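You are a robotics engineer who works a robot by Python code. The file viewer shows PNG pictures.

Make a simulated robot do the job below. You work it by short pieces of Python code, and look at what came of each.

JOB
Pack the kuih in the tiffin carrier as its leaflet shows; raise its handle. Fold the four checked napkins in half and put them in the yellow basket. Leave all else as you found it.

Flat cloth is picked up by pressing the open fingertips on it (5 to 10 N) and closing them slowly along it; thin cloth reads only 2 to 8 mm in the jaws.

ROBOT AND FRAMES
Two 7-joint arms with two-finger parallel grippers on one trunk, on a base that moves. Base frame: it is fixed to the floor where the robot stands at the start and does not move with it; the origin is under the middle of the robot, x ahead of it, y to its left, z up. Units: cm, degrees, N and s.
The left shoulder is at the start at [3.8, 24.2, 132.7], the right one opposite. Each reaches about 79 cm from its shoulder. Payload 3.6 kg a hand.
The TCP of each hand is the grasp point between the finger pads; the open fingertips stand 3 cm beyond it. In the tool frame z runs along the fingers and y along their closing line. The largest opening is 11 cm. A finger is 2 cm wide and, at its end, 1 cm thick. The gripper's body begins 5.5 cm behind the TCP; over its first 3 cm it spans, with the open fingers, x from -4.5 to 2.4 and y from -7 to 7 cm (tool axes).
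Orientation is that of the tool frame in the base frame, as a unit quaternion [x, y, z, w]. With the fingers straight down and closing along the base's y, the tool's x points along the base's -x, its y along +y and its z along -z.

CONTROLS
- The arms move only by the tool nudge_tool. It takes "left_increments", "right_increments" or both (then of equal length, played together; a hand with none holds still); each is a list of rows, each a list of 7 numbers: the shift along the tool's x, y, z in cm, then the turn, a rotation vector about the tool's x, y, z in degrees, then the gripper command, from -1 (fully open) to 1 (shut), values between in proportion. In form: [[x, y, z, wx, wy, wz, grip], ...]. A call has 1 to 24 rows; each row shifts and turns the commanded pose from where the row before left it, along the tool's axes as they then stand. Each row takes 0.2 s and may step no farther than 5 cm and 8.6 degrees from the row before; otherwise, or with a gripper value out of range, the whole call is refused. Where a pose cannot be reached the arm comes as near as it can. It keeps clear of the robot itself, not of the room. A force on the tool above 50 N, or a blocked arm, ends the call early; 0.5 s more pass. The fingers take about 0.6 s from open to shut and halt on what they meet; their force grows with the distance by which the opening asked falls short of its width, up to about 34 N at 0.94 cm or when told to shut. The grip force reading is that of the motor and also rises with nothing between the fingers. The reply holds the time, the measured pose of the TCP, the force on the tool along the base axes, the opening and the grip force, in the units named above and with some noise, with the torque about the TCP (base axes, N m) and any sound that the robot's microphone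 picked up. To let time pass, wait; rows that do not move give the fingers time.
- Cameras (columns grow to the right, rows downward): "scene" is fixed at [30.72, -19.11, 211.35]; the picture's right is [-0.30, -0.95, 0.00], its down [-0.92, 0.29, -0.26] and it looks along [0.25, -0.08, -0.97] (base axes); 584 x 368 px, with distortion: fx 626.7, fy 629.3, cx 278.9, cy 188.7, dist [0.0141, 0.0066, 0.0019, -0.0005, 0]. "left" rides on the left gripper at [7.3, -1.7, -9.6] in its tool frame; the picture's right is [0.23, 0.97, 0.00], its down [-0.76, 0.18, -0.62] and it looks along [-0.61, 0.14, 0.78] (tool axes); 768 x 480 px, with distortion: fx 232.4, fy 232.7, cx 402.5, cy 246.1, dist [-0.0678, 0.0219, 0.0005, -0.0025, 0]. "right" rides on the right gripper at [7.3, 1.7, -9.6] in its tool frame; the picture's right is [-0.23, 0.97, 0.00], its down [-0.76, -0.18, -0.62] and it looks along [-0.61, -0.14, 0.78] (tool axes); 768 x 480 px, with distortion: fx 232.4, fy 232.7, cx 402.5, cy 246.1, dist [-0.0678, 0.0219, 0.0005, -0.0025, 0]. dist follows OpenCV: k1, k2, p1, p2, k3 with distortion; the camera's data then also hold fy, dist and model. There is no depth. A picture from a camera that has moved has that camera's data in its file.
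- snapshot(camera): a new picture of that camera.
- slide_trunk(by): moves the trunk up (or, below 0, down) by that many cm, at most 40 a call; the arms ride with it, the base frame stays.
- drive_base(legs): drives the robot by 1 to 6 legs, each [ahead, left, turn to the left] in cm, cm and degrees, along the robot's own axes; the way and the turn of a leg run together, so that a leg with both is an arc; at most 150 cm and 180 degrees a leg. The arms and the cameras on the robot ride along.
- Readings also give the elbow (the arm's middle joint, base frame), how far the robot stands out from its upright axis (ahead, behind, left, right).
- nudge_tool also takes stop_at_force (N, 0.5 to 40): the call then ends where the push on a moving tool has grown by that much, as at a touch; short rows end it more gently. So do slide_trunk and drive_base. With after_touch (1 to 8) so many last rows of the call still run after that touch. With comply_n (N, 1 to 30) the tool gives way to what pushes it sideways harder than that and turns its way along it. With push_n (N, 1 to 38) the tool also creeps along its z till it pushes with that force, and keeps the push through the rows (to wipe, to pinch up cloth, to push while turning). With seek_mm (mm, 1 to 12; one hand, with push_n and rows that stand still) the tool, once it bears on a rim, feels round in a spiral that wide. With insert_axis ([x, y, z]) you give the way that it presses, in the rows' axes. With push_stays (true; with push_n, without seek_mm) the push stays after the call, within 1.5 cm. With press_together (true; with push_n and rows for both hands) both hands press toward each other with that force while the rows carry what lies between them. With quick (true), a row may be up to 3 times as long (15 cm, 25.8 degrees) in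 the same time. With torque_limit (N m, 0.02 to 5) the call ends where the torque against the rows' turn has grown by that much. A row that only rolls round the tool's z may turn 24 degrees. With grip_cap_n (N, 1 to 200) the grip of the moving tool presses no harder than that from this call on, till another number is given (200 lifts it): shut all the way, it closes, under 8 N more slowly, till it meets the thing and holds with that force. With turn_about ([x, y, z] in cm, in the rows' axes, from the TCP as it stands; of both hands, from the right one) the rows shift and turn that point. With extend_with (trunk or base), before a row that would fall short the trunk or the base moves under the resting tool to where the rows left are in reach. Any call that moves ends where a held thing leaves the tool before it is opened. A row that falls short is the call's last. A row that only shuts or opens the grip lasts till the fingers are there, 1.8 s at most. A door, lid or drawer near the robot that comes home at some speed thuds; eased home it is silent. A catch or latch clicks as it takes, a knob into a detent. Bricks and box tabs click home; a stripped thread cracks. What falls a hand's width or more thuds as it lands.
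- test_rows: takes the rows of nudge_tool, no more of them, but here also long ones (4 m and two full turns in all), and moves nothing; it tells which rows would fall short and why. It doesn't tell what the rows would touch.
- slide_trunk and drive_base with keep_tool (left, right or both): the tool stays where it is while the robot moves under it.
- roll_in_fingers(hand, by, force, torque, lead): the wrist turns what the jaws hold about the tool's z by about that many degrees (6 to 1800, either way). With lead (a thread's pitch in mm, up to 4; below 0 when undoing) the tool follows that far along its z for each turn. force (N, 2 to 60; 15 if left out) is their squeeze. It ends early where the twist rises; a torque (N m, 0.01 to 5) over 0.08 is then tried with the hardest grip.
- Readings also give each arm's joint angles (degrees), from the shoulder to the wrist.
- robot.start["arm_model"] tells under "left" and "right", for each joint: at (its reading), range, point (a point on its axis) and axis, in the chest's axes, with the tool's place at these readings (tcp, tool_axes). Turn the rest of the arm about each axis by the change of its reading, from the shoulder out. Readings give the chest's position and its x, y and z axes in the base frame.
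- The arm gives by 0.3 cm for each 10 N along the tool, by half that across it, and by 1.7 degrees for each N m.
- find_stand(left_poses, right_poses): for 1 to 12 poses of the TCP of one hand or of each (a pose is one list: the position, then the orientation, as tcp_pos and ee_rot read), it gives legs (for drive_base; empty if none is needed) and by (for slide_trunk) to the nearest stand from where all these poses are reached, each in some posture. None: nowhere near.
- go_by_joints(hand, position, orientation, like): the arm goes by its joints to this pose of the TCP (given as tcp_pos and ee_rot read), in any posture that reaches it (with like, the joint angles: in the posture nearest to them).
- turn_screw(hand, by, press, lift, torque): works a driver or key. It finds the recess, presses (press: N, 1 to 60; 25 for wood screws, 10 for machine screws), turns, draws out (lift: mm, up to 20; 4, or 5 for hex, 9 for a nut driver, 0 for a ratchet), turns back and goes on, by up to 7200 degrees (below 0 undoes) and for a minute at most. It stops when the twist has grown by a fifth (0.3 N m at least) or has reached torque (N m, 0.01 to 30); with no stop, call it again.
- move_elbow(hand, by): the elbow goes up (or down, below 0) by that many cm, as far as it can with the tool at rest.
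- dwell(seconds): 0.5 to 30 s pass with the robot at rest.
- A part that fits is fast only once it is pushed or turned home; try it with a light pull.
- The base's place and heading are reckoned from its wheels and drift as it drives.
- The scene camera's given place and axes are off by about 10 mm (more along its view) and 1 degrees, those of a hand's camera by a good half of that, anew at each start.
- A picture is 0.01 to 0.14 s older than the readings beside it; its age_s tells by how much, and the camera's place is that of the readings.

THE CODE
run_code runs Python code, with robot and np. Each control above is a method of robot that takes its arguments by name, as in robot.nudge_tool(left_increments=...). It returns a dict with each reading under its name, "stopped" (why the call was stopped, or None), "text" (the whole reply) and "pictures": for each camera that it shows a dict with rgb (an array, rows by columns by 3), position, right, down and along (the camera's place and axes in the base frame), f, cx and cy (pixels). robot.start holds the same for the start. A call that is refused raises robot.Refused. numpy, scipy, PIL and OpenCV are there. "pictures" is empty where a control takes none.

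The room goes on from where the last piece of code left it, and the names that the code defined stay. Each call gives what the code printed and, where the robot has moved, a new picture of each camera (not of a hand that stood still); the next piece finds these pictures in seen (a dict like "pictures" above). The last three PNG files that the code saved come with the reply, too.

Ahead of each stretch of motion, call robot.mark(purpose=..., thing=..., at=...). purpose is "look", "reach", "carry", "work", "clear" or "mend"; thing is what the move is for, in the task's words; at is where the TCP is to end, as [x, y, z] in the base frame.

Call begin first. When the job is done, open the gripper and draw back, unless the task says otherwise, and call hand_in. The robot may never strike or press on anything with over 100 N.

Request:
begin()

```text
The code runs in /workdir/runs/start0.
t: 0.0
left_tcp_pos: [34.66, -1.88, 97.22]
left_ee_rot: [0.002, 1.0, -0.003, 0.0]
left_contact_force: [0.0, 0.0, 0.0]
left_moment: [0.0, 0.0, 0.0]
left_opening: 10.99
left_grasp_force: 0.1
left_joint angles: [41.7, 5.2, -64.5, 98.9, 92.6, -139.3, 125.7]
left_elbow: [24.41, 24.39, 109.09]
right_tcp_pos: [26.37, -31.95, 93.58]
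right_ee_rot: [0.003, 1.0, -0.002, -0.002]
right_contact_force: [0.0, 0.0, 0.0]
right_moment: [0.0, 0.0, 0.0]
right_opening: 10.99
right_grasp_force: 0.0
right_joint angles: [-12.4, 23.0, 3.9, 129.0, 145.8, 146.8, 133.5]
right_elbow: [-0.89, -36.6, 104.29]
trunk travel left (down, up): [-44.1, 32.2]
robot x, y, heading: [0.19, 0.08, -0.1]
stands out: [41.0, 27.0, 31.0, 43.0]
chest position: [1.87, -0.02, 132.78]
chest axes: [[0.9987, 0.0, -0.0511], [0.0, 1.0, 0.0001], [0.0511, -0.0001, 0.9987]]
at 0 s; pictures: scene, right, left
```

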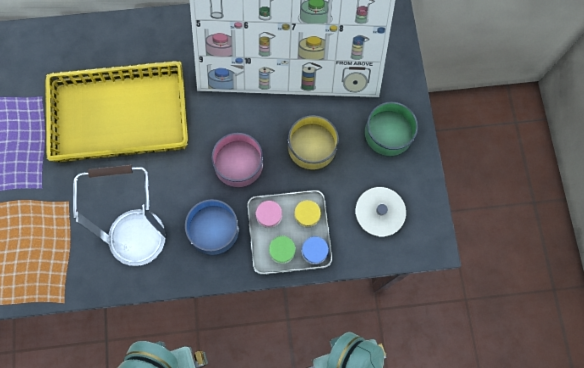

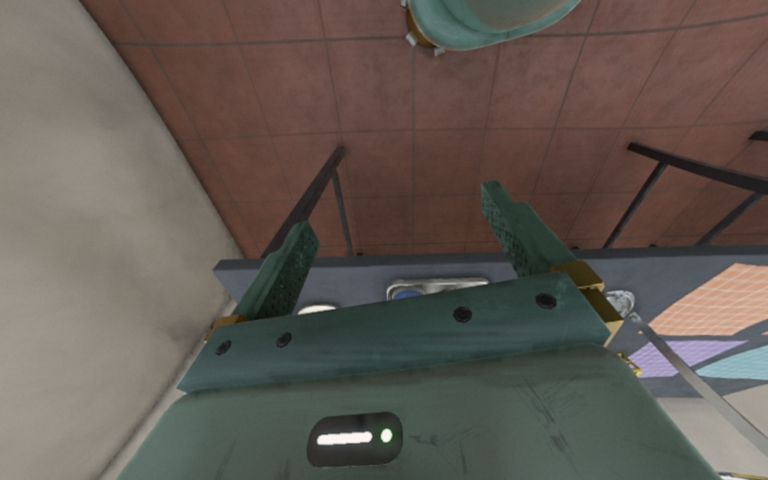

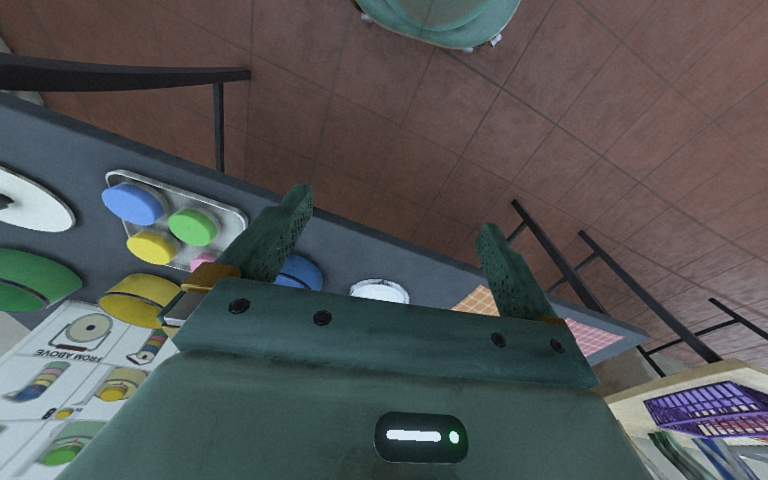

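```python
from PIL import Image
import cv2, os
print(os.getcwd())
s=robot.start
print(s.keys())
for k,p in s['pictures'].items():
    print(k,{a:(b if a!='rgb' else b.shape) for a,b in p.items()})
print(s['arm_model'])
im=s['pictures']['scene']['rgb']
Image.fromarray(im).resize((584*3,368*3),Image.LANCZOS).save('scene0.png')
Image.fromarray(im[0:110,180:410]).resize((230*7,110*7),Image.LANCZOS).save('leaf0.png')
```

```text
/workdir/runs/start0
dict_keys(['stopped', 'text', 't', 'left_tcp_pos', 'left_ee_rot', 'left_contact_force', 'left_moment', 'left_opening', 'left_grasp_force', 'left_joint angles', 'left_elbow', 'right_tcp_pos', 'right_ee_rot', 'right_contact_force', 'right_moment', 'right_opening', 'right_grasp_force', 'right_joint angles', 'right_elbow', 'trunk travel left (down, up)', 'robot x, y, heading', 'stands out', 'chest position', 'chest axes', 'pictures', 'arm_model'])
scene {'position': array([ 30.72, -19.11, 211.35]), 'right': array([-0.3024, -0.9532,  0.    ]), 'down': array([-0.9206,  0.292 , -0.2595]), 'along': array([ 0.2473, -0.0784, -0.9658]), 'f': 626.7, 'cx': 278.9, 'cy': 188.7, 'fy': 629.3, 'dist': array([ 0.0141,  0.0066,  0.0019, -0.0005,  0.    ]), 'model': 'radial', 'age_s': 0.089, 'rgb': (368, 584, 3)}
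right {'position': array([ 19.1 , -30.14, 103.2 ]), 'right': array([ 0.236 ,  0.9718, -0.0053]), 'down': array([ 0.7617, -0.1817,  0.6219]), 'along': array([ 0.6034, -0.1508, -0.7831]), 'f': 232.4, 'cx': 402.5, 'cy': 246.1, 'fy': 232.7, 'dist': array([-0.0678,  0.0219,  0.0005, -0.0025,  0.    ]), 'model': 'radial', 'age_s': 0.034, 'rgb': (480, 768, 3)}
left {'position': array([ 27.41,  -3.5 , 106.72]), 'right': array([-0.222 ,  0.975 , -0.0056]), 'down': array([0.7623, 0.1772, 0.6225]), 'along': array([ 0.6079,  0.134 , -0.7826]), 'f': 232.4, 'cx': 402.5, 'cy': 246.1, 'fy': 232.7, 'dist': array([-0.0678,  0.0219,  0.0005, -0.0025,  0.    ]), 'model': 'radial', 'age_s': 0.036, 'rgb': (480, 768, 3)}
{'left': {'at': [41.72, 5.17, -64.5, 98.85, 92.57, -139.32, 125.67], 'range': [[-66.0, 170.0], [-23.0, 147.0], [-147.0, 147.0], [2.0, 144.0], [-164.0, 164.0], [-164.0, 164.0], [-172.0, 172.0]], 'point': [[1.96, 17.38, 0.02], [1.96, 24.19, 0.02], [8.17, 25.03, -6.94], [23.74, 24.38, -22.51], [28.3, 15.92, -21.44], [33.56, -1.75, -14.83], [33.85, -1.78, -20.32]], 'axis': [[0.0, -1.0, 0.0001], [0.7462, 0.0001, 0.6657], [-0.663, -0.0901, 0.7432], [-0.6477, -0.4288, -0.6298], [-0.2689, 0.9021, -0.3376], [-0.726, 0.5105, 0.4608], [-0.0513, 0.0054, 0.9987]], 'slides': [False, False, False, False, False, False, False], 'tcp': [34.54, -1.85, -33.8], 'tool_axes': [[-0.9987, 0.004, -0.0513], [0.0043, 1.0, -0.0052], [0.0513, -0.0054, -0.9987]]}, 'right': {'at': [-12.42, 23.04, 3.91, 129.01, 145.78, 146.76, 133.48], 'range': [[-66.0, 170.0], [-23.0, 147.0], [-147.0, 147.0], [2.0, 144.0], [-164.0, 164.0], [-164.0, 164.0], [-172.0, 172.0]], 'point': [[1.96, -17.35, 0.03], [1.96, -24.15, 0.03], [0.11, -27.82, -8.38], [-1.35, -36.55, -28.56], [8.17, -35.73, -27.08], [25.52, -31.86, -18.87], [25.78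, -31.89, -24.36]], 'axis': [[0.0, -1.0, 0.0001], [-0.9766, 0.0, 0.2148], [-0.1977, -0.3914, -0.8987], [0.0173, -0.9181, 0.3961], [0.8861, 0.1976, 0.4193], [0.6564, 0.5889, -0.4716], [0.0482, -0.0044, -0.9988]], 'slides': [False, False, False, False, False, False, False], 'tcp': [26.44, -31.94, -37.84], 'tool_axes': [[-0.9988, 0.0077, -0.0483], [0.0079, 1.0, -0.004], [0.0482, -0.0044, -0.9988]]}}
at 0 s; pictures: scene0.png, leaf0.png
```

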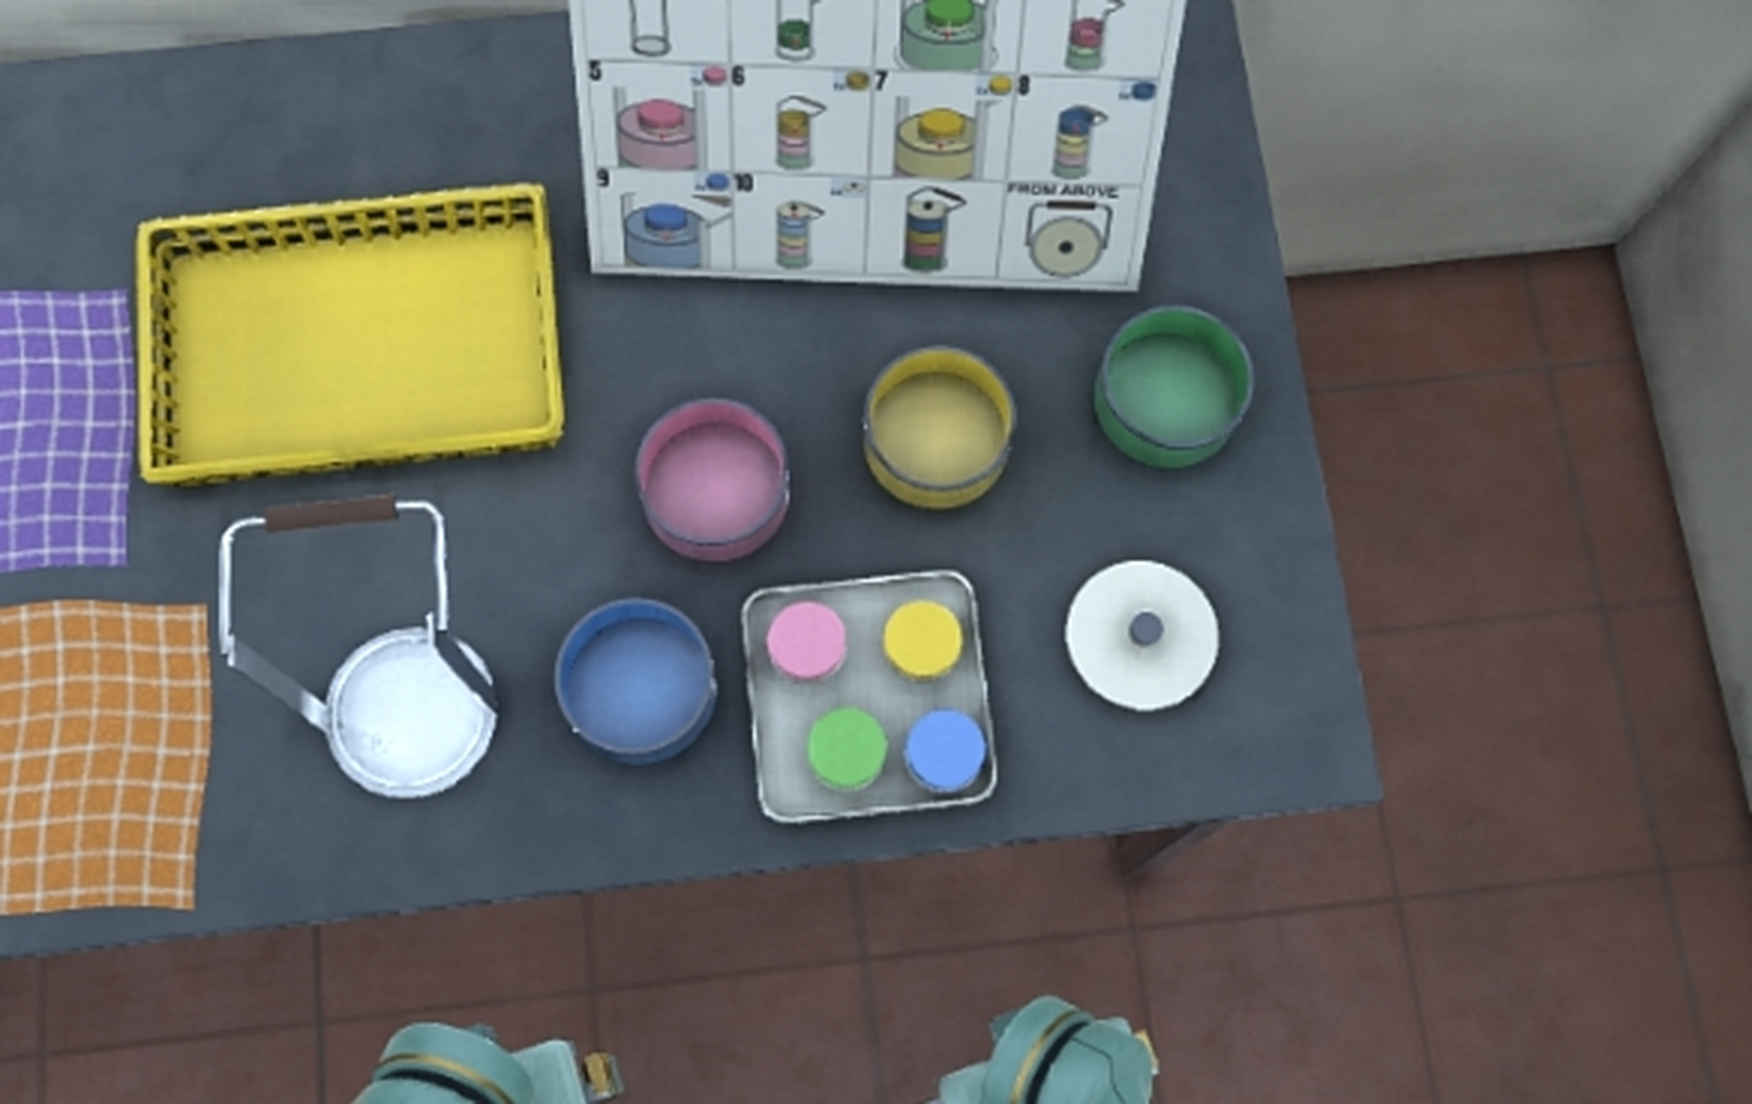

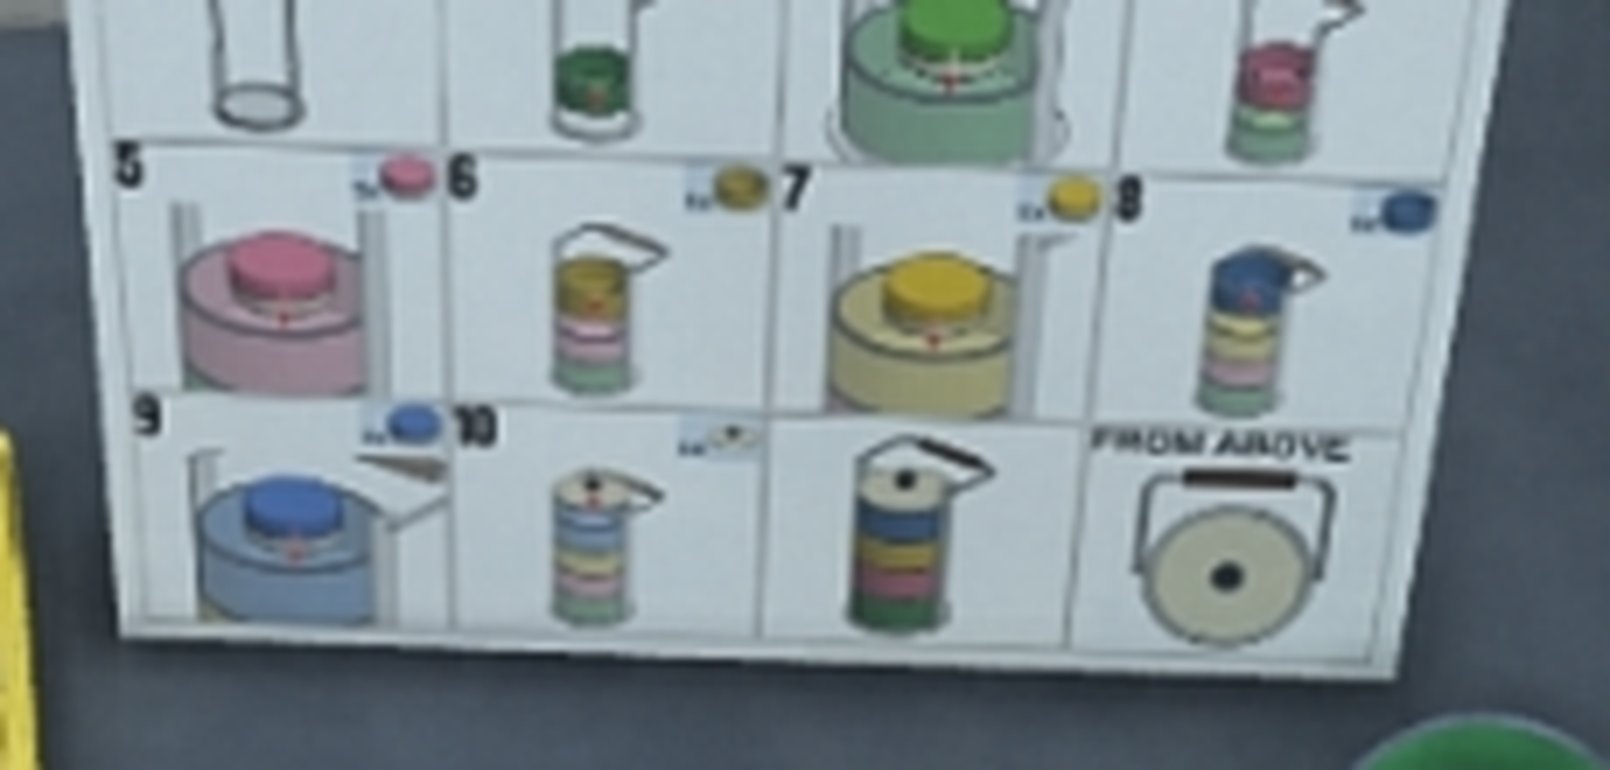

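```python
from scipy.spatial.transform import Rotation as R
def ray(p,u,v):
    K=np.array([[p['f'],0,p['cx']],[0,p.get('fy',p['f']),p['cy']],[0,0,1]])
    x,y=cv2.undistortPointsIter(np.array([[[u,v]]],float),K,np.array(p['dist'],float),None,None,(3,100,1e-9))[0,0]
    d=x*np.array(p['right'])+y*np.array(p['down'])+np.array(p['along'])
    return np.array(p['position'],float),d/np.linalg.norm(d)
def onz(p,u,v,z):
    o,d=ray(p,u,v); return o+d*(z-o[2])/d[2]
def proj(p,P):
    P=np.atleast_2d(P).astype(float)-p['position']
    c=np.stack([P@p['right'],P@p['down'],P@p['along']],1)
    K=np.array([[p['f'],0,p['cx']],[0,p.get('fy',p['f']),p['cy']],[0,0,1]])
    return cv2.projectPoints(c,np.zeros(3),np.zeros(3),K,np.array(p['dist'],float))[0][:,0]
def tri(*obs):
    A=np.zeros((3,3));b=np.zeros(3);rs=[]
    for p,u,v in obs:
        o,d=ray(p,u,v);M=np.eye(3)-np.outer(d,d);A+=M;b+=M@o;rs.append((o,M))
    X=np.linalg.solve(A,b)
    return X,[round(float(np.linalg.norm(M@(X-o))),2) for o,M in rs]
def crop(p,x0,y0,x1,y1,k,name,grid=True):
    im=p['rgb'] if isinstance(p,dict) else p
    a=np.array(Image.fromarray(im[y0:y1,x0:x1]).resize(((x1-x0)*k,(y1-y0)*k),Image.BICUBIC)).copy()
    if grid:
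        st=10 if k>=6 else (20 if k>=3 else 50)
        for x in range((x0+st-1)//st*st,x1,st):
            X=int((x-x0+.5)*k); cv2.line(a,(X,0),(X,8),(255,0,0),1); cv2.putText(a,str(x),(X-12,20),0,.4,(255,0,0),1)
        for y in range((y0+st-1)//st*st,y1,st):
            Y=int((y-y0+.5)*k); cv2.line(a,(0,Y),(8,Y),(255,0,0),1); cv2.putText(a,str(y),(10,Y+4),0,.4,(255,0,0),1)
    Image.fromarray(a).save(name)
S0=s['pictures']['scene'];L0=s['pictures']['left'];R0=s['pictures']['right']
crop(L0,0,130,400,480,4,'a.png')
crop(L0,330,230,768,480,4,'b.png')
crop(R0,480,220,768,480,5,'c.png')
```

```text
at 0 s; pictures: a.png, b.png, c.png
```

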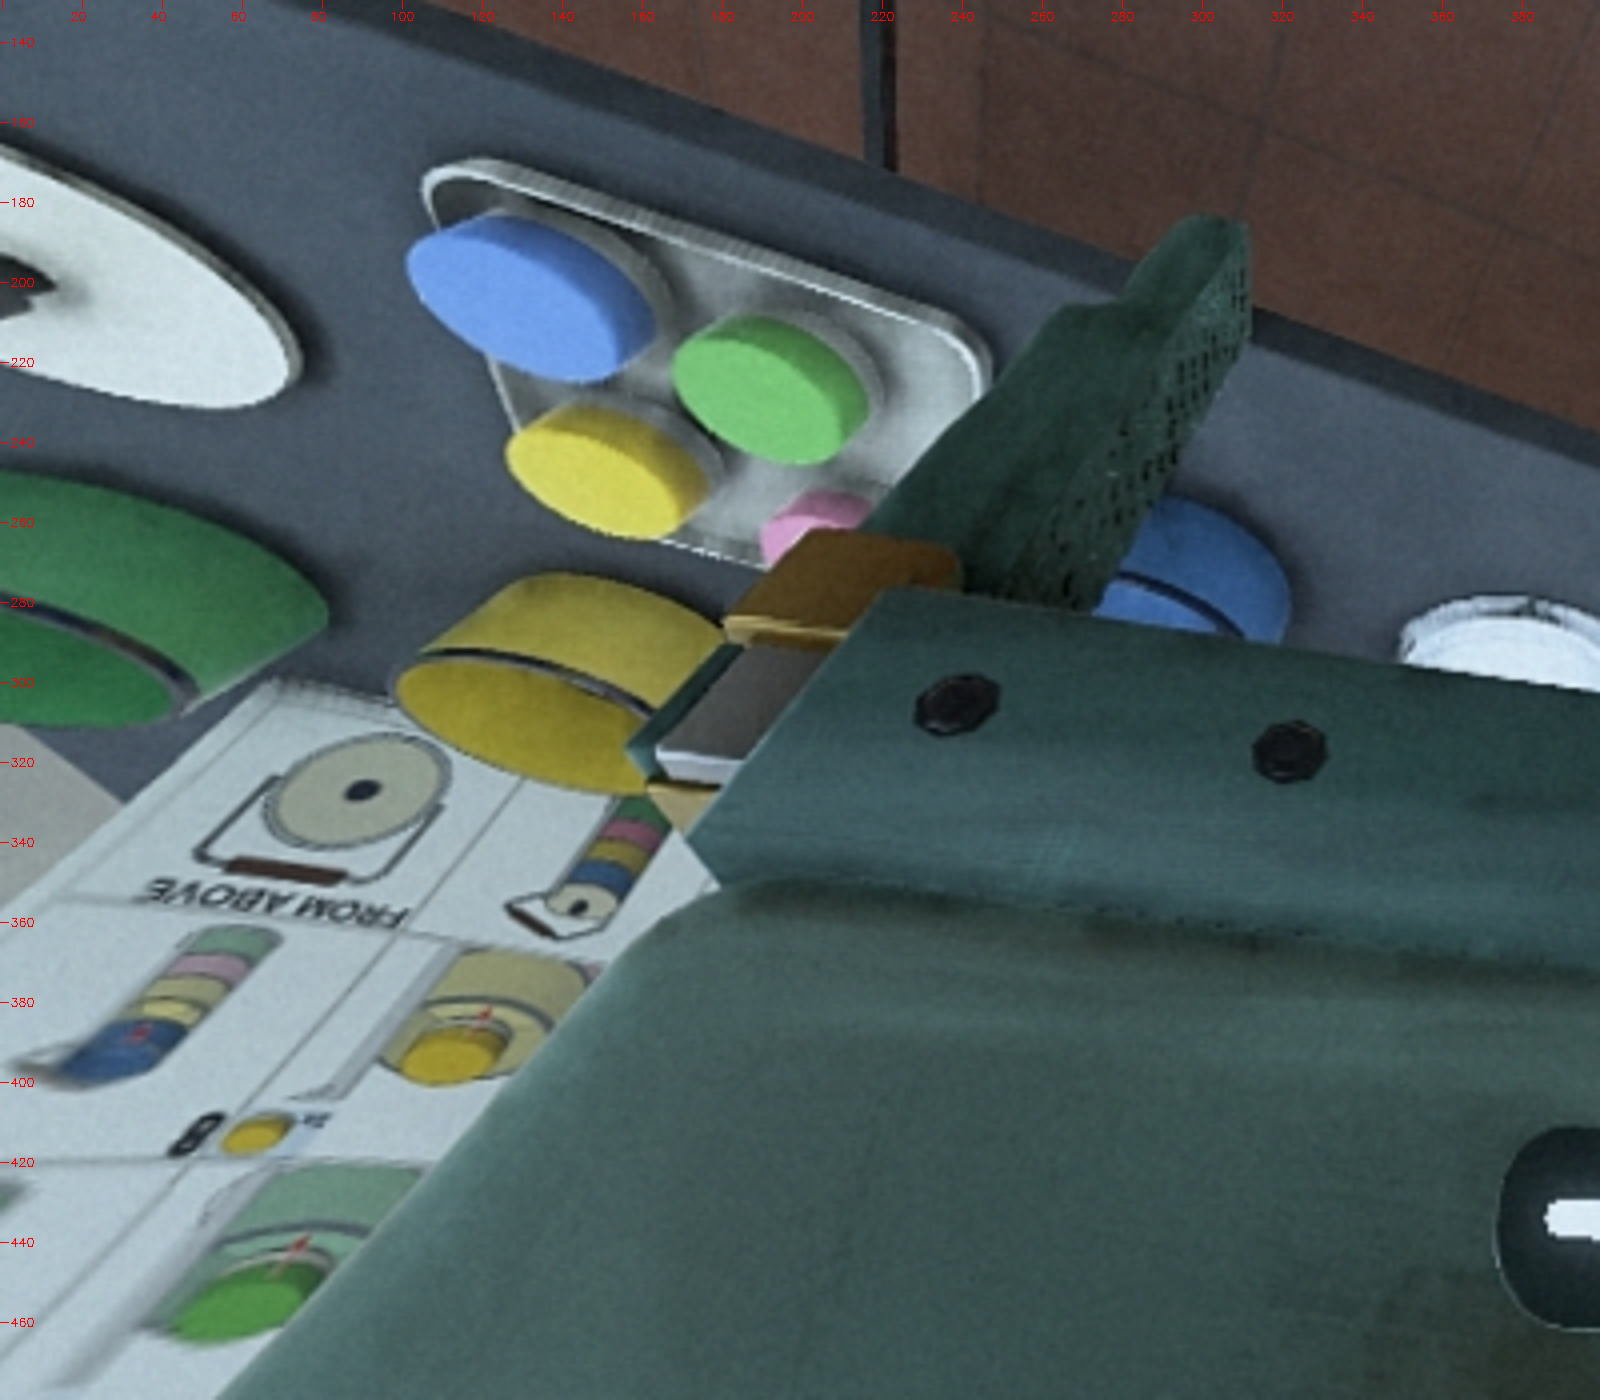

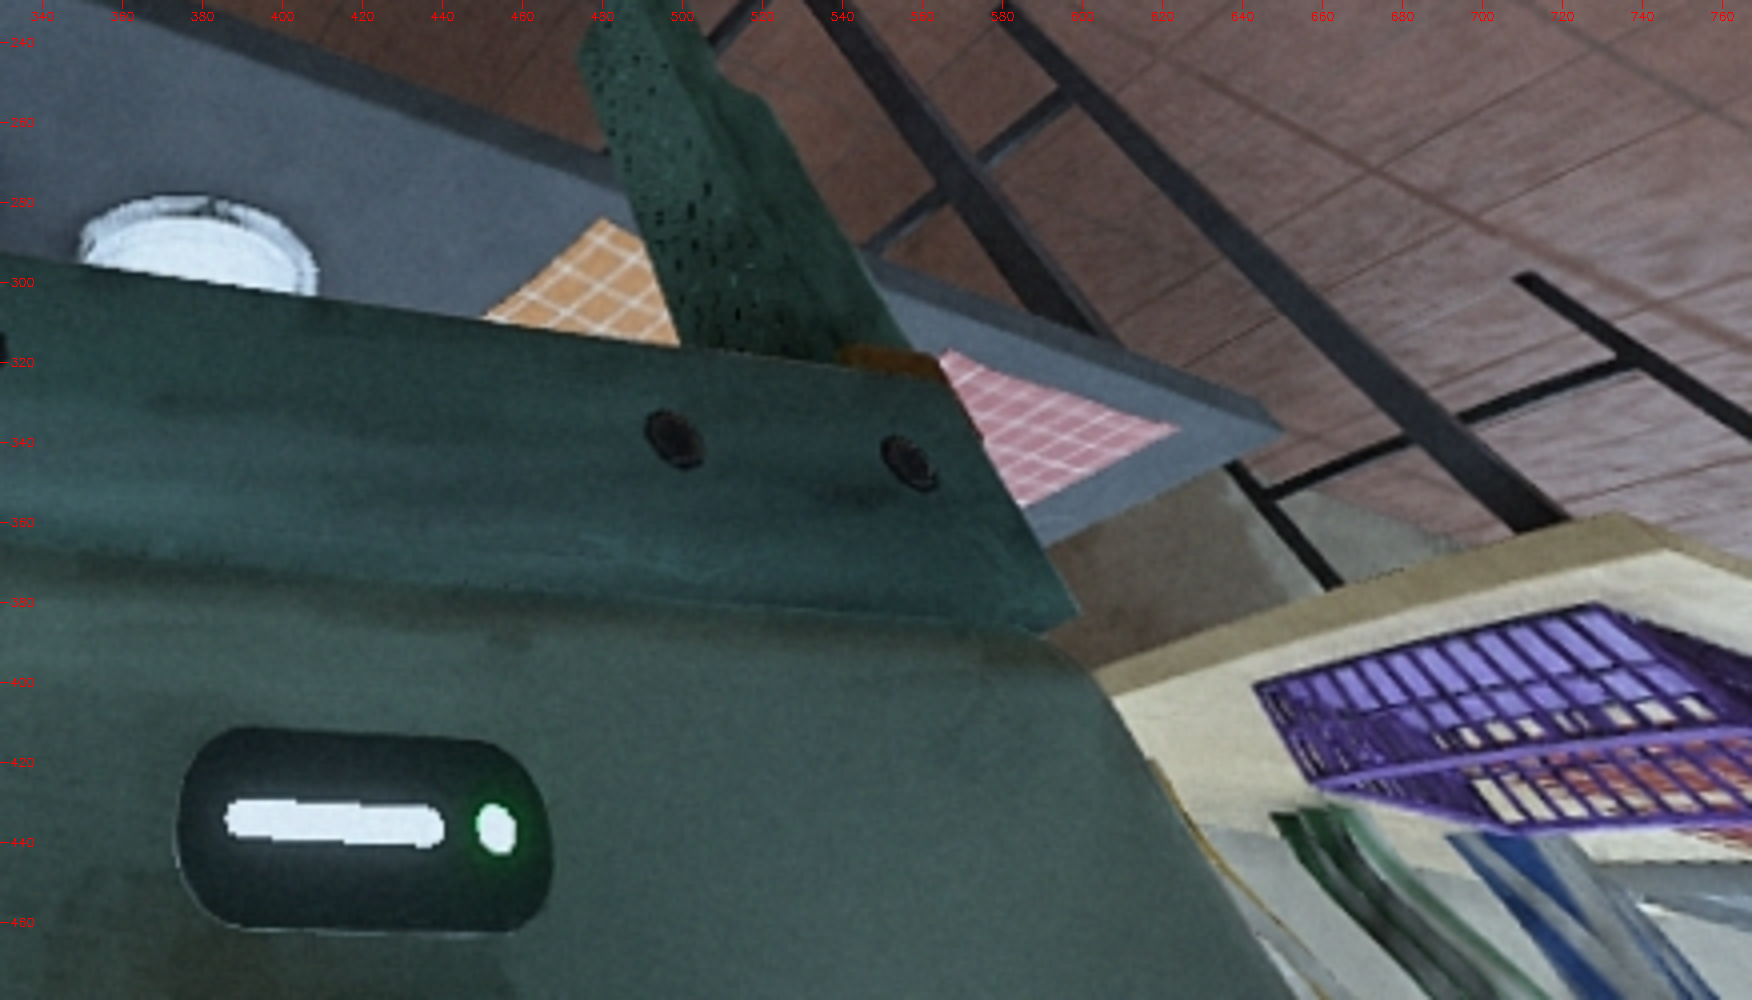

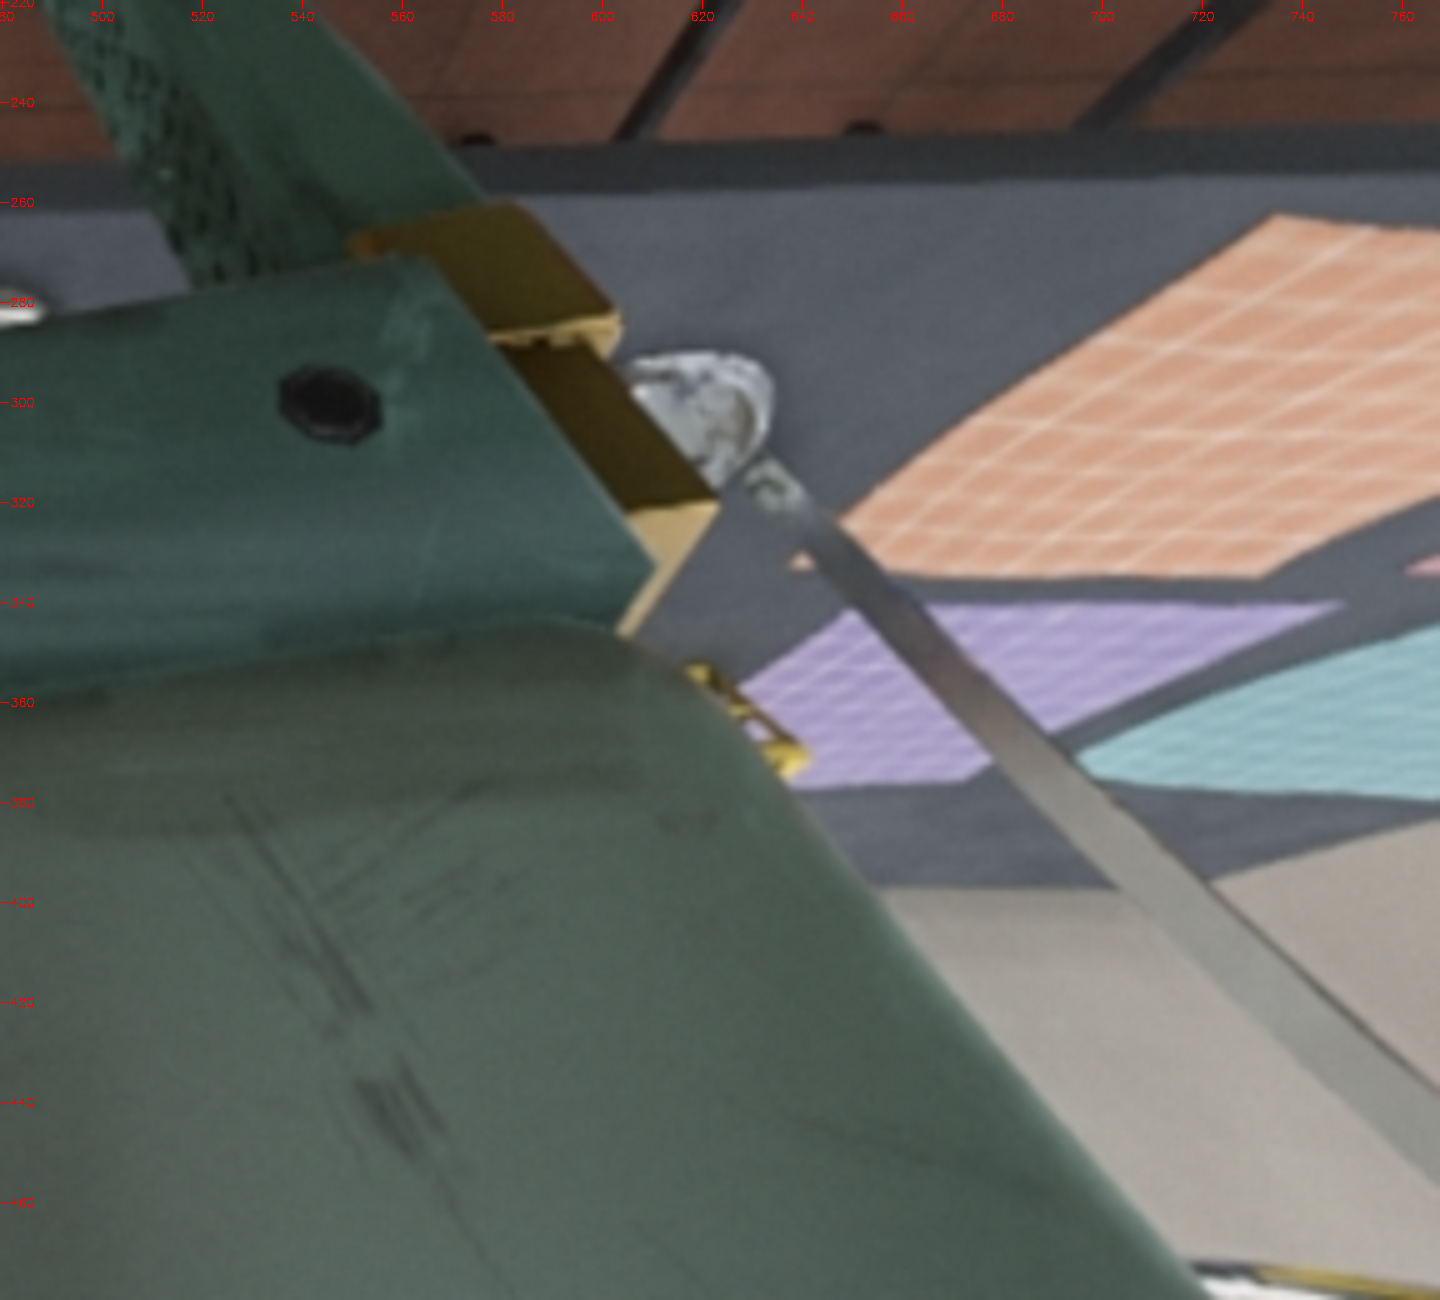

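```python
print('orange corner',tri((S0,64,302.5),(L0,480.7,284),(R0,735,262.5)))
print('orange corner',tri((S0,64,302.5),(L0,480.7,284)))
print('orange corner',tri((R0,735,262.5),(L0,480.7,284)))
print('orange far corner',tri((S0,68.5,201),(R0,637,333)))
print('green kuih',tri((S0,282,248.5),(L0,189.5,230)))
print('yellow kuih',tri((S0,307.3,212.2),(L0,148,251)))
print('leaf corner',tri((S0,379,96.5),(L0,68,299.5)))
crop(R0,190,240,520,330,5,'a.png')
crop(S0,60,150,260,280,8,'b.png')
crop(S0,200,90,440,280,7,'c.png')
```

```text
orange corner (array([56.84390845, 19.80015132, 75.33059882]), [1.87, 0.94, 1.0])
orange corner (array([55.8906607 , 19.54806512, 76.76147803]), [1.32, 1.32])
orange corner (array([58.11866855, 19.74389038, 74.68705751]), [0.14, 0.14])
orange far corner (array([78.24667494, 14.00914444, 74.96882432]), [1.84, 1.84])
green kuih (array([ 50.68047454, -26.85019887,  82.43132918]), [0.84, 0.84])
yellow kuih (array([ 56.34550748, -34.32794177,  82.28587844]), [0.93, 0.93])
leaf corner (array([ 77.40467854, -58.71586811,  79.22995815]), [1.09, 1.09])
at 0 s; pictures: a.png, b.png, c.png
```

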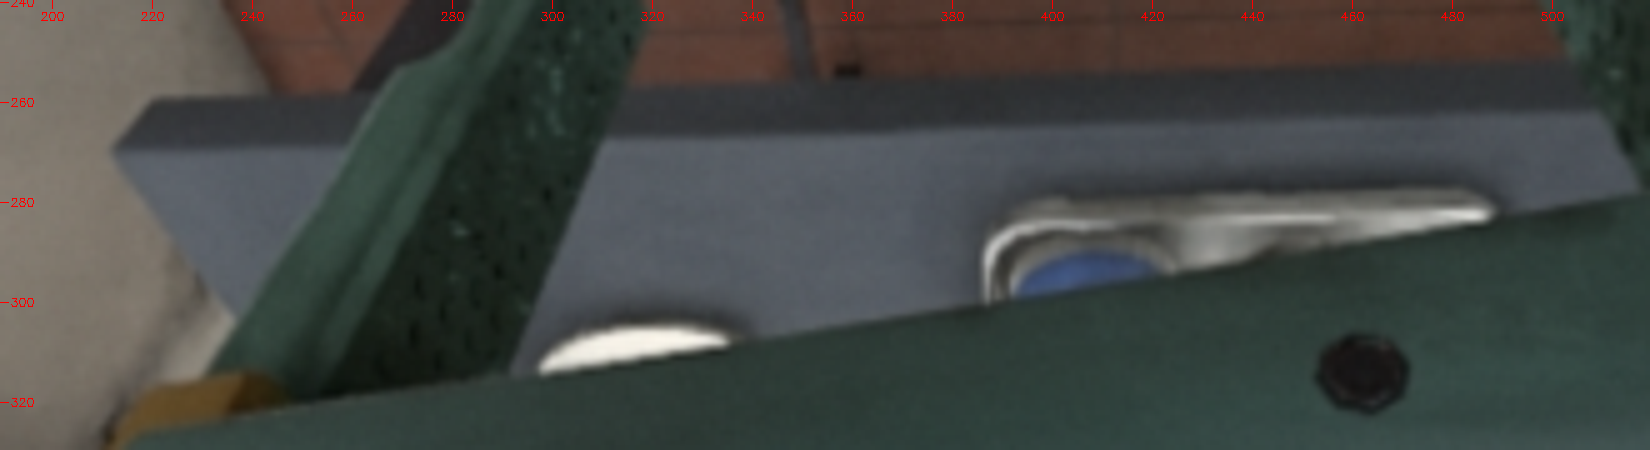

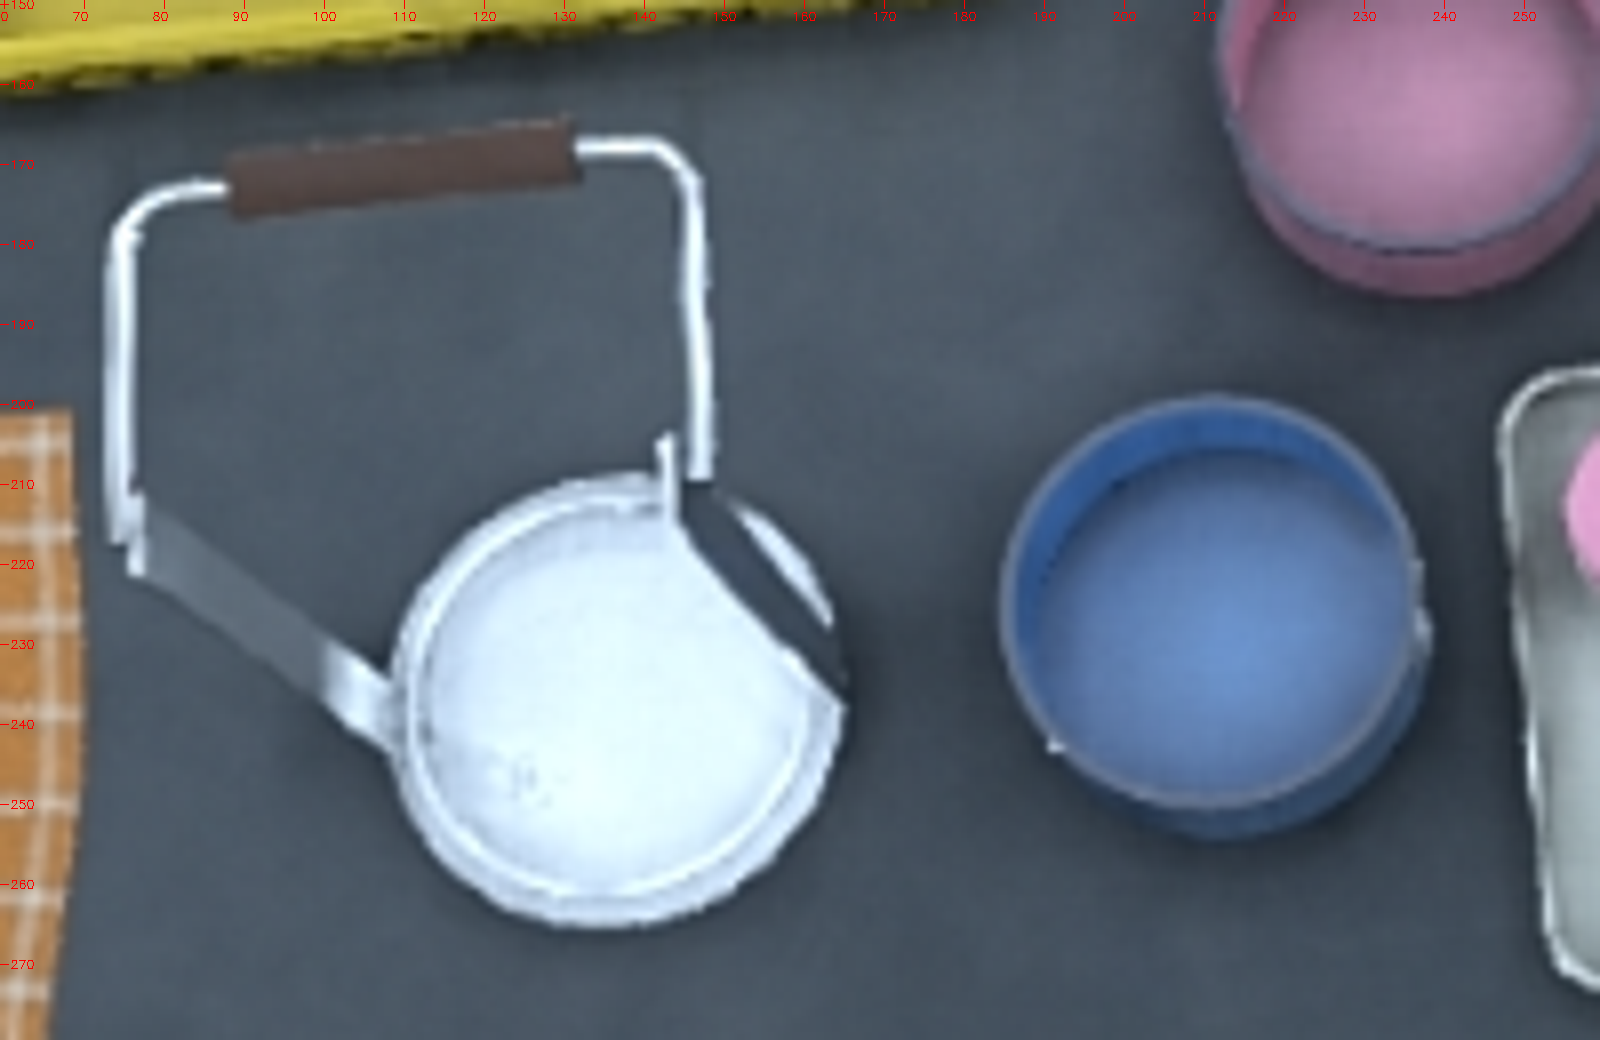

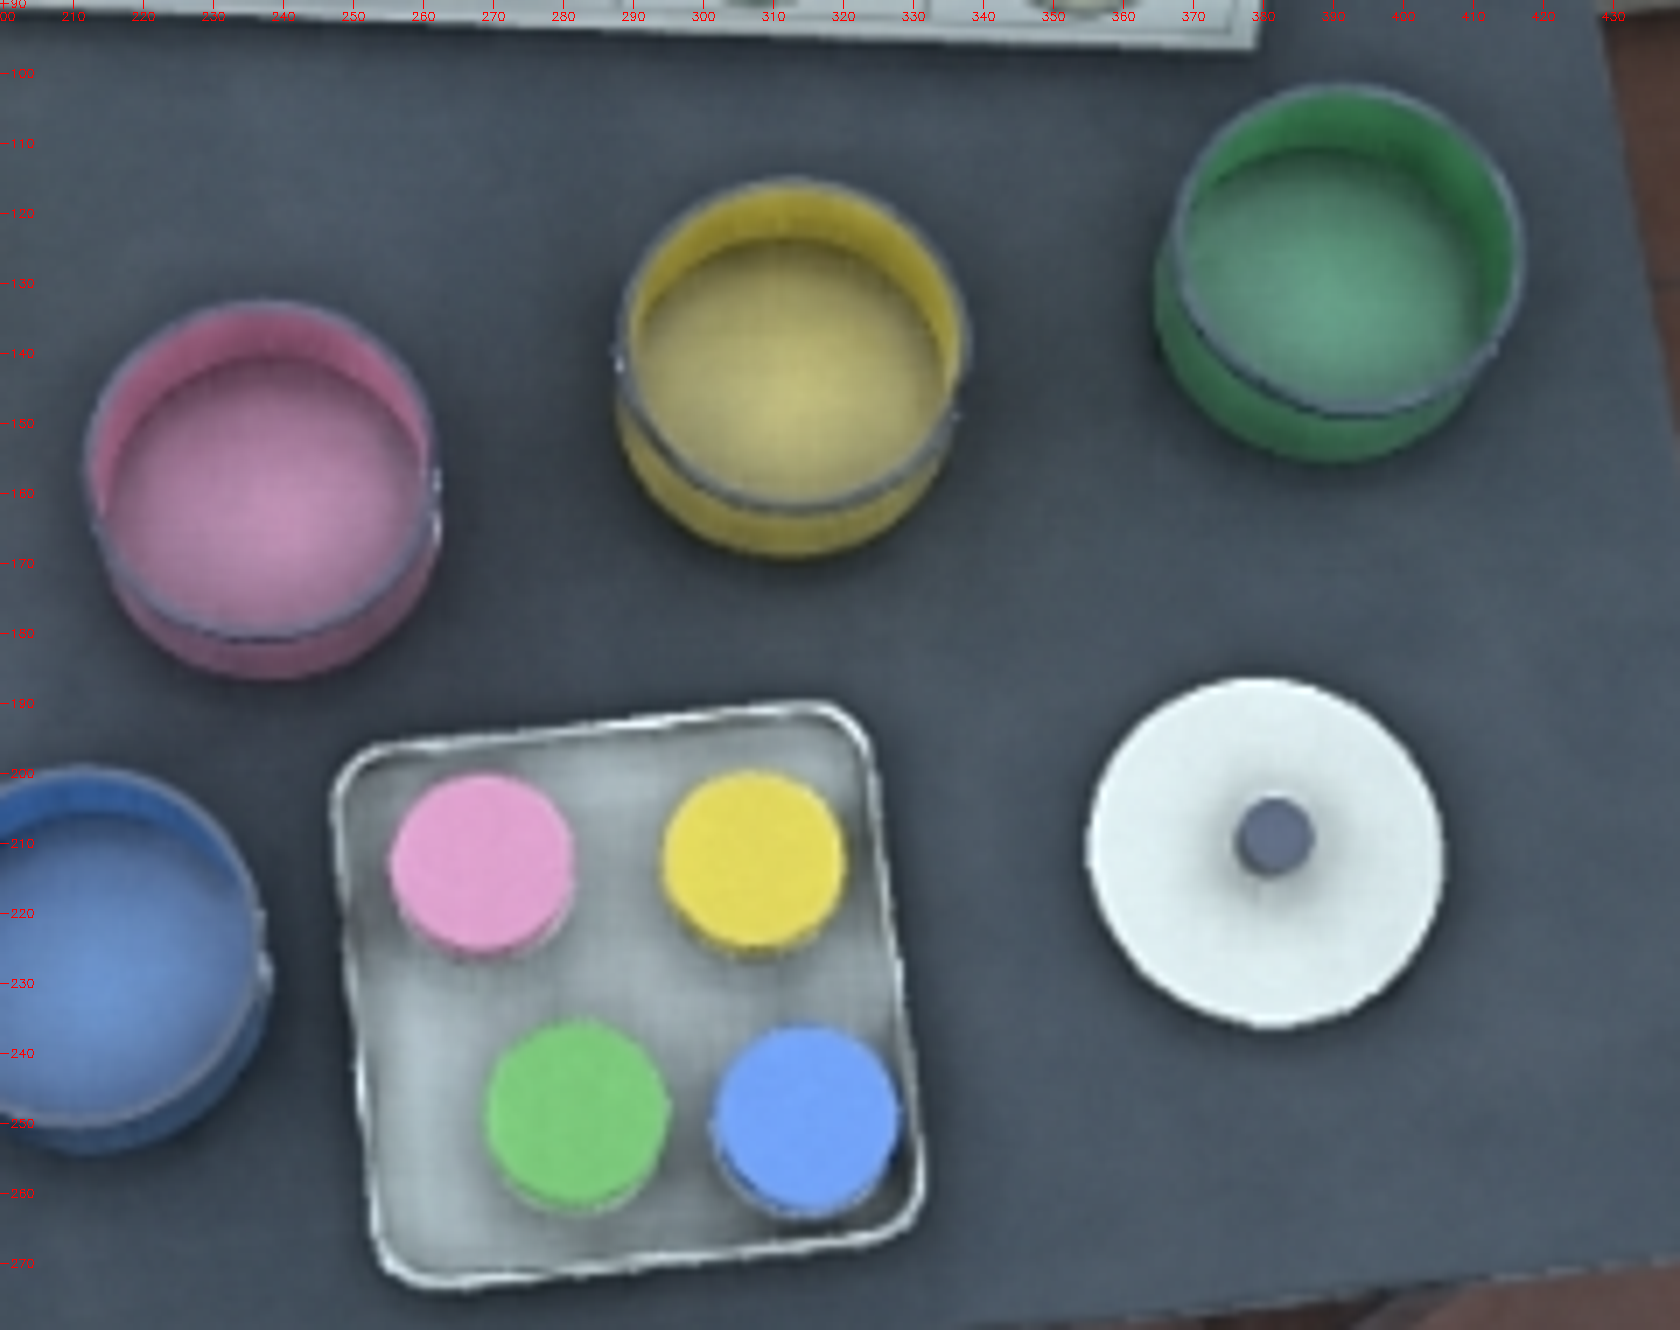

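```python
np.set_printoptions(precision=2,suppress=True,linewidth=160)
print('table corner',tri((S0,460,266),(R0,212.5,269)))
ZT=76
for n,(u,v,z) in dict(edgeL=(0,319,ZT),edgeR=(460,266,ZT),farL=(0,21,ZT),farM=(189,4,ZT),wallR=(428,91,0),wallC=(538,81,0),wallN=(583,268,0),
  base=(136,237,ZT+.7),green=(392,124.5,ZT+5.5),yellow=(312.7,138.5,ZT+5.5),pink=(236.7,156.3,ZT+5.5),blue=(210.8,224.5,ZT+5.5),lid=(380.3,211.2,ZT+1),
  kp=(268.3,212.3,ZT+3),ky=(307.3,212,ZT+3),kg=(282,248,ZT+3),kb=(315,248.3,ZT+3),
  b1=(46,74,ZT+6),b2=(182,62,ZT+6),b3=(188,145,ZT+6),b4=(47,158,ZT+6),leafL=(197,91,ZT),leafR=(379,96.5,ZT),
  o1=(64,302.5,ZT),o2=(68.5,201,ZT),p1=(41.5,188,ZT),p2=(42,96.5,ZT)).items():
    print(n,onz(S0,u,v,z))
for z in (96,98,100,102,104,106):
    a=onz(S0,76.7,216,z);b=onz(S0,143,209,z);print(z,a,b,(a+b)/2,np.linalg.norm(a-b),onz(S0,110,170.5,z))
# napkins from the hand cameras
for n,(p,u,v) in dict(o1=(R0,735,262.5),o2=(R0,637,333),o3=(R0,731,335),pu1=(R0,749,340),pu2=(R0,672,375),t1=(R0,694,371),pk=(R0,760,333),pk1=(L0,567,317),pk2=(L0,624,336.5),tc=(L0,650,337),tfar=(R0,720,396)).items():
    print(n,onz(p,u,v,75))
```

```text
table corner (array([ 35.88, -61.71,  79.74]), [1.28, 1.28])
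edgeL [56.21 34.49 76.  ]
edgeR [ 37.14 -62.21  76.  ]
farL [125.24  21.1   76.  ]
farM [116.05 -23.29  76.  ]
wallR [103.43 -99.15   0.  ]
wallC [  94.97 -138.8     0.  ]
wallN [  27.75 -125.55    0.  ]
base [64.28  2.88 76.7 ]
green [ 70.35 -57.85  81.5 ]
yellow [ 72.55 -40.15  81.5 ]
pink [ 73.68 -23.1   81.5 ]
blue [ 60.89 -13.59  81.5 ]
lid [ 53.53 -49.72  77.  ]
kp [ 60.28 -26.07  79.  ]
ky [ 57.79 -34.14  79.  ]
kg [ 51.99 -26.54  79.  ]
kb [ 49.8  -33.23  79.  ]
b1 [104.95  12.12  82.  ]
b2 [ 98.6  -17.68  82.  ]
b3 [ 79.18 -13.72  82.  ]
b4 [85.55 16.06 82.  ]
leafL [ 93.57 -19.    76.  ]
leafR [ 79.44 -59.01  76.  ]
o1 [55.45 20.98 76.  ]
o2 [76.85 15.26 76.  ]
p1 [81.58 20.33 76.  ]
p2 [103.1   15.65  76.  ]
96 [66.73  9.35 96.  ] [64.26 -2.83 96.  ] [65.49  3.26 96.  ] 12.432433883808214 [73.5   1.31 96.  ]
98 [66.1   8.86 98.  ] [63.68 -3.12 98.  ] [64.89  2.87 98.  ] 12.216873695098926 [72.76  0.96 98.  ]
100 [ 65.48   8.36 100.  ] [ 63.09  -3.4  100.  ] [ 64.29   2.48 100.  ] 12.00131350638964 [ 72.02   0.61 100.  ]
102 [ 64.86   7.87 102.  ] [ 62.51  -3.68 102.  ] [ 63.68   2.09 102.  ] 11.78575331768035 [ 71.28   0.25 102.  ]
104 [ 64.23   7.38 104.  ] [ 61.93  -3.96 104.  ] [ 63.08   1.71 104.  ] 11.570193128971061 [ 70.53  -0.1  104.  ]
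106 [ 63.61   6.88 106.  ] [ 61.35  -4.25 106.  ] [ 62.48   1.32 106.  ] 11.354632940261778 [ 69.79  -0.46 106.  ]
o1 [57.48 19.11 75.  ]
o2 [79.19 12.42 75.  ]
o3 [84.42 33.26 75.  ]
pu1 [87.39 37.9  75.  ]
pu2 [107.97  32.26  75.  ]
t1 [105.73  36.59  75.  ]
pk [84.03 37.7  75.  ]
pk1 [64.27 45.39 75.  ]
pk2 [68.84 67.47 75.  ]
tc [67.49 74.86 75.  ]
tfar [128.36  53.93  75.  ]
at 0 s; pictures: none, as the robot has not moved
```

```python
def toolcam(side):
    sg=1 if side=='right' else -1
    return dict(position=np.array([7.3,1.7*sg,-9.6]),right=np.array([-0.23*sg,0.97,0]),down=np.array([-0.76,-0.18*sg,-0.62]),along=np.array([-0.61,-0.14*sg,0.78]),f=232.4,fy=232.7,cx=402.5,cy=246.1,dist=R0['dist'])
def cam_in_tool(p,pos,q):
    M=R.from_quat(q).as_matrix(); c=dict(p)
    c['position']=M.T@(p['position']-np.array(pos))
    for k in('right','down','along'): c[k]=M.T@p[k]
    return c
TC=cam_in_tool(R0,s['right_tcp_pos'],s['right_ee_rot']);print({k:TC[k] for k in('position','right','down','along')})
def onax(p,u,v,ax,val):
    o,d=ray(p,u,v); return o+d*(val-o[ax])/d[ax]
for n,(u,v) in dict(plateL=(178,389),plateL2=(217,327),plateR=(611,335),plateR2=(565,271),bodyR=(600,346),bodyR2=(722,479),bodyL=(183,396),bodyL2=(117,479),brassR=(603,283),brassR2=(623,321)).items():
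    print(n,'z=-5.5',onax(TC,u,v,2,-5.5),'x=2.4',onax(TC,u,v,0,2.4))
for n,(u,v) in dict(tipR=(481,183),tipR2=(497,181),tipL=(308,222),tipL2=(295,225),tipL3=(319,242)).items():
    print(n,'z=3',onax(TC,u,v,2,3))
crop(R0,160,160,440,420,5,'a.png');crop(R0,440,160,720,420,5,'b.png')
for n,(u,v) in dict(l1=(514,201),l2=(580,233),l3=(710,299),l4=(250,75),base1=(440,47)).items(): print(n,onz(L0,u,v,0))
for z in (70,75,80,85): print(z,onz(L0,746,387,z),onz(L0,607,404,z))
for n,(u,v) in dict(l1=(343,147),l2=(630,146),l3=(752,136),base1=(440,52),base2=(578,0),base3=(408,0)).items(): print(n,onz(R0,u,v,0),onz(R0,u,v,20))
crop(S0,90,320,420,368,5,'c.png')
```

```text
{'position': array([ 7.32,  1.73, -9.6 ]), 'right': array([-0.23,  0.97,  0.  ]), 'down': array([-0.76, -0.18, -0.62]), 'along': array([-0.61, -0.14,  0.78])}
plateL z=-5.5 [ -2.02 -11.69  -5.5 ] x=2.4 [ 2.4  -5.34 -7.44]
plateL2 z=-5.5 [ 2.22 -5.74 -5.5 ] x=2.4 [ 2.4  -5.48 -5.64]
plateR z=-5.5 [-1.42  7.19 -5.5 ] x=2.4 [ 2.4   4.8  -7.29]
plateR2 z=-5.5 [ 2.38  4.84 -5.5 ] x=2.4 [ 2.4   4.83 -5.51]
bodyR z=-5.5 [-2.17  7.04 -5.5 ] x=2.4 [ 2.4   4.48 -7.47]
bodyR2 z=-5.5 [-39.17  30.09  -5.5 ] x=2.4 [ 2.4   4.73 -9.16]
bodyL z=-5.5 [ -2.86 -12.24  -5.5 ] x=2.4 [ 2.4  -5.02 -7.62]
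bodyL2 z=-5.5 [-24.02 -42.35  -5.5 ] x=2.4 [ 2.4  -5.19 -8.95]
brassR z=-5.5 [ 1.63  6.01 -5.5 ] x=2.4 [ 2.4   5.43 -6.06]
brassR2 z=-5.5 [-0.57  7.29 -5.5 ] x=2.4 [ 2.4   5.2  -7.04]
tipR z=3 [1.01 4.89 3.  ]
tipR2 z=3 [0.94 5.81 3.  ]
tipL z=3 [ 0.87 -6.08  3.  ]
tipL2 z=3 [ 0.86 -7.03  3.  ]
tipL3 z=3 [-0.8 -6.1  3. ]
l1 [68.31 64.27  0.  ]
l2 [ 77.46 113.05   0.  ]
l3 [107.02 253.62   0.  ]
l4 [ 42.05 -60.28   0.  ]
base1 [18.51  7.81  0.  ]
70 [ 94.95 154.3   70.  ] [129.47 122.91  70.  ]
75 [ 85.75 132.82  75.  ] [115.58 105.7   75.  ]
80 [ 76.55 111.33  80.  ] [101.68  88.49  80.  ]
85 [67.36 89.84 85.  ] [87.78 71.27 85.  ]
l1 [ 40.   -61.98   0.  ] [ 35.95 -55.81  20.  ]
l2 [67.32 60.68  0.  ] [57.98 43.08 20.  ]
l3 [ 75.42 106.9    0.  ] [64.5  80.34 20.  ]
base1 [ 17.58 -16.67   0.  ] [ 17.87 -19.28  20.  ]
base2 [14.93 27.87  0.  ] [15.74 16.63 20.  ]
base3 [  2.34 -24.59   0.  ] [  5.59 -25.67  20.  ]
at 0 s; pictures: a.png, b.png, c.png
```

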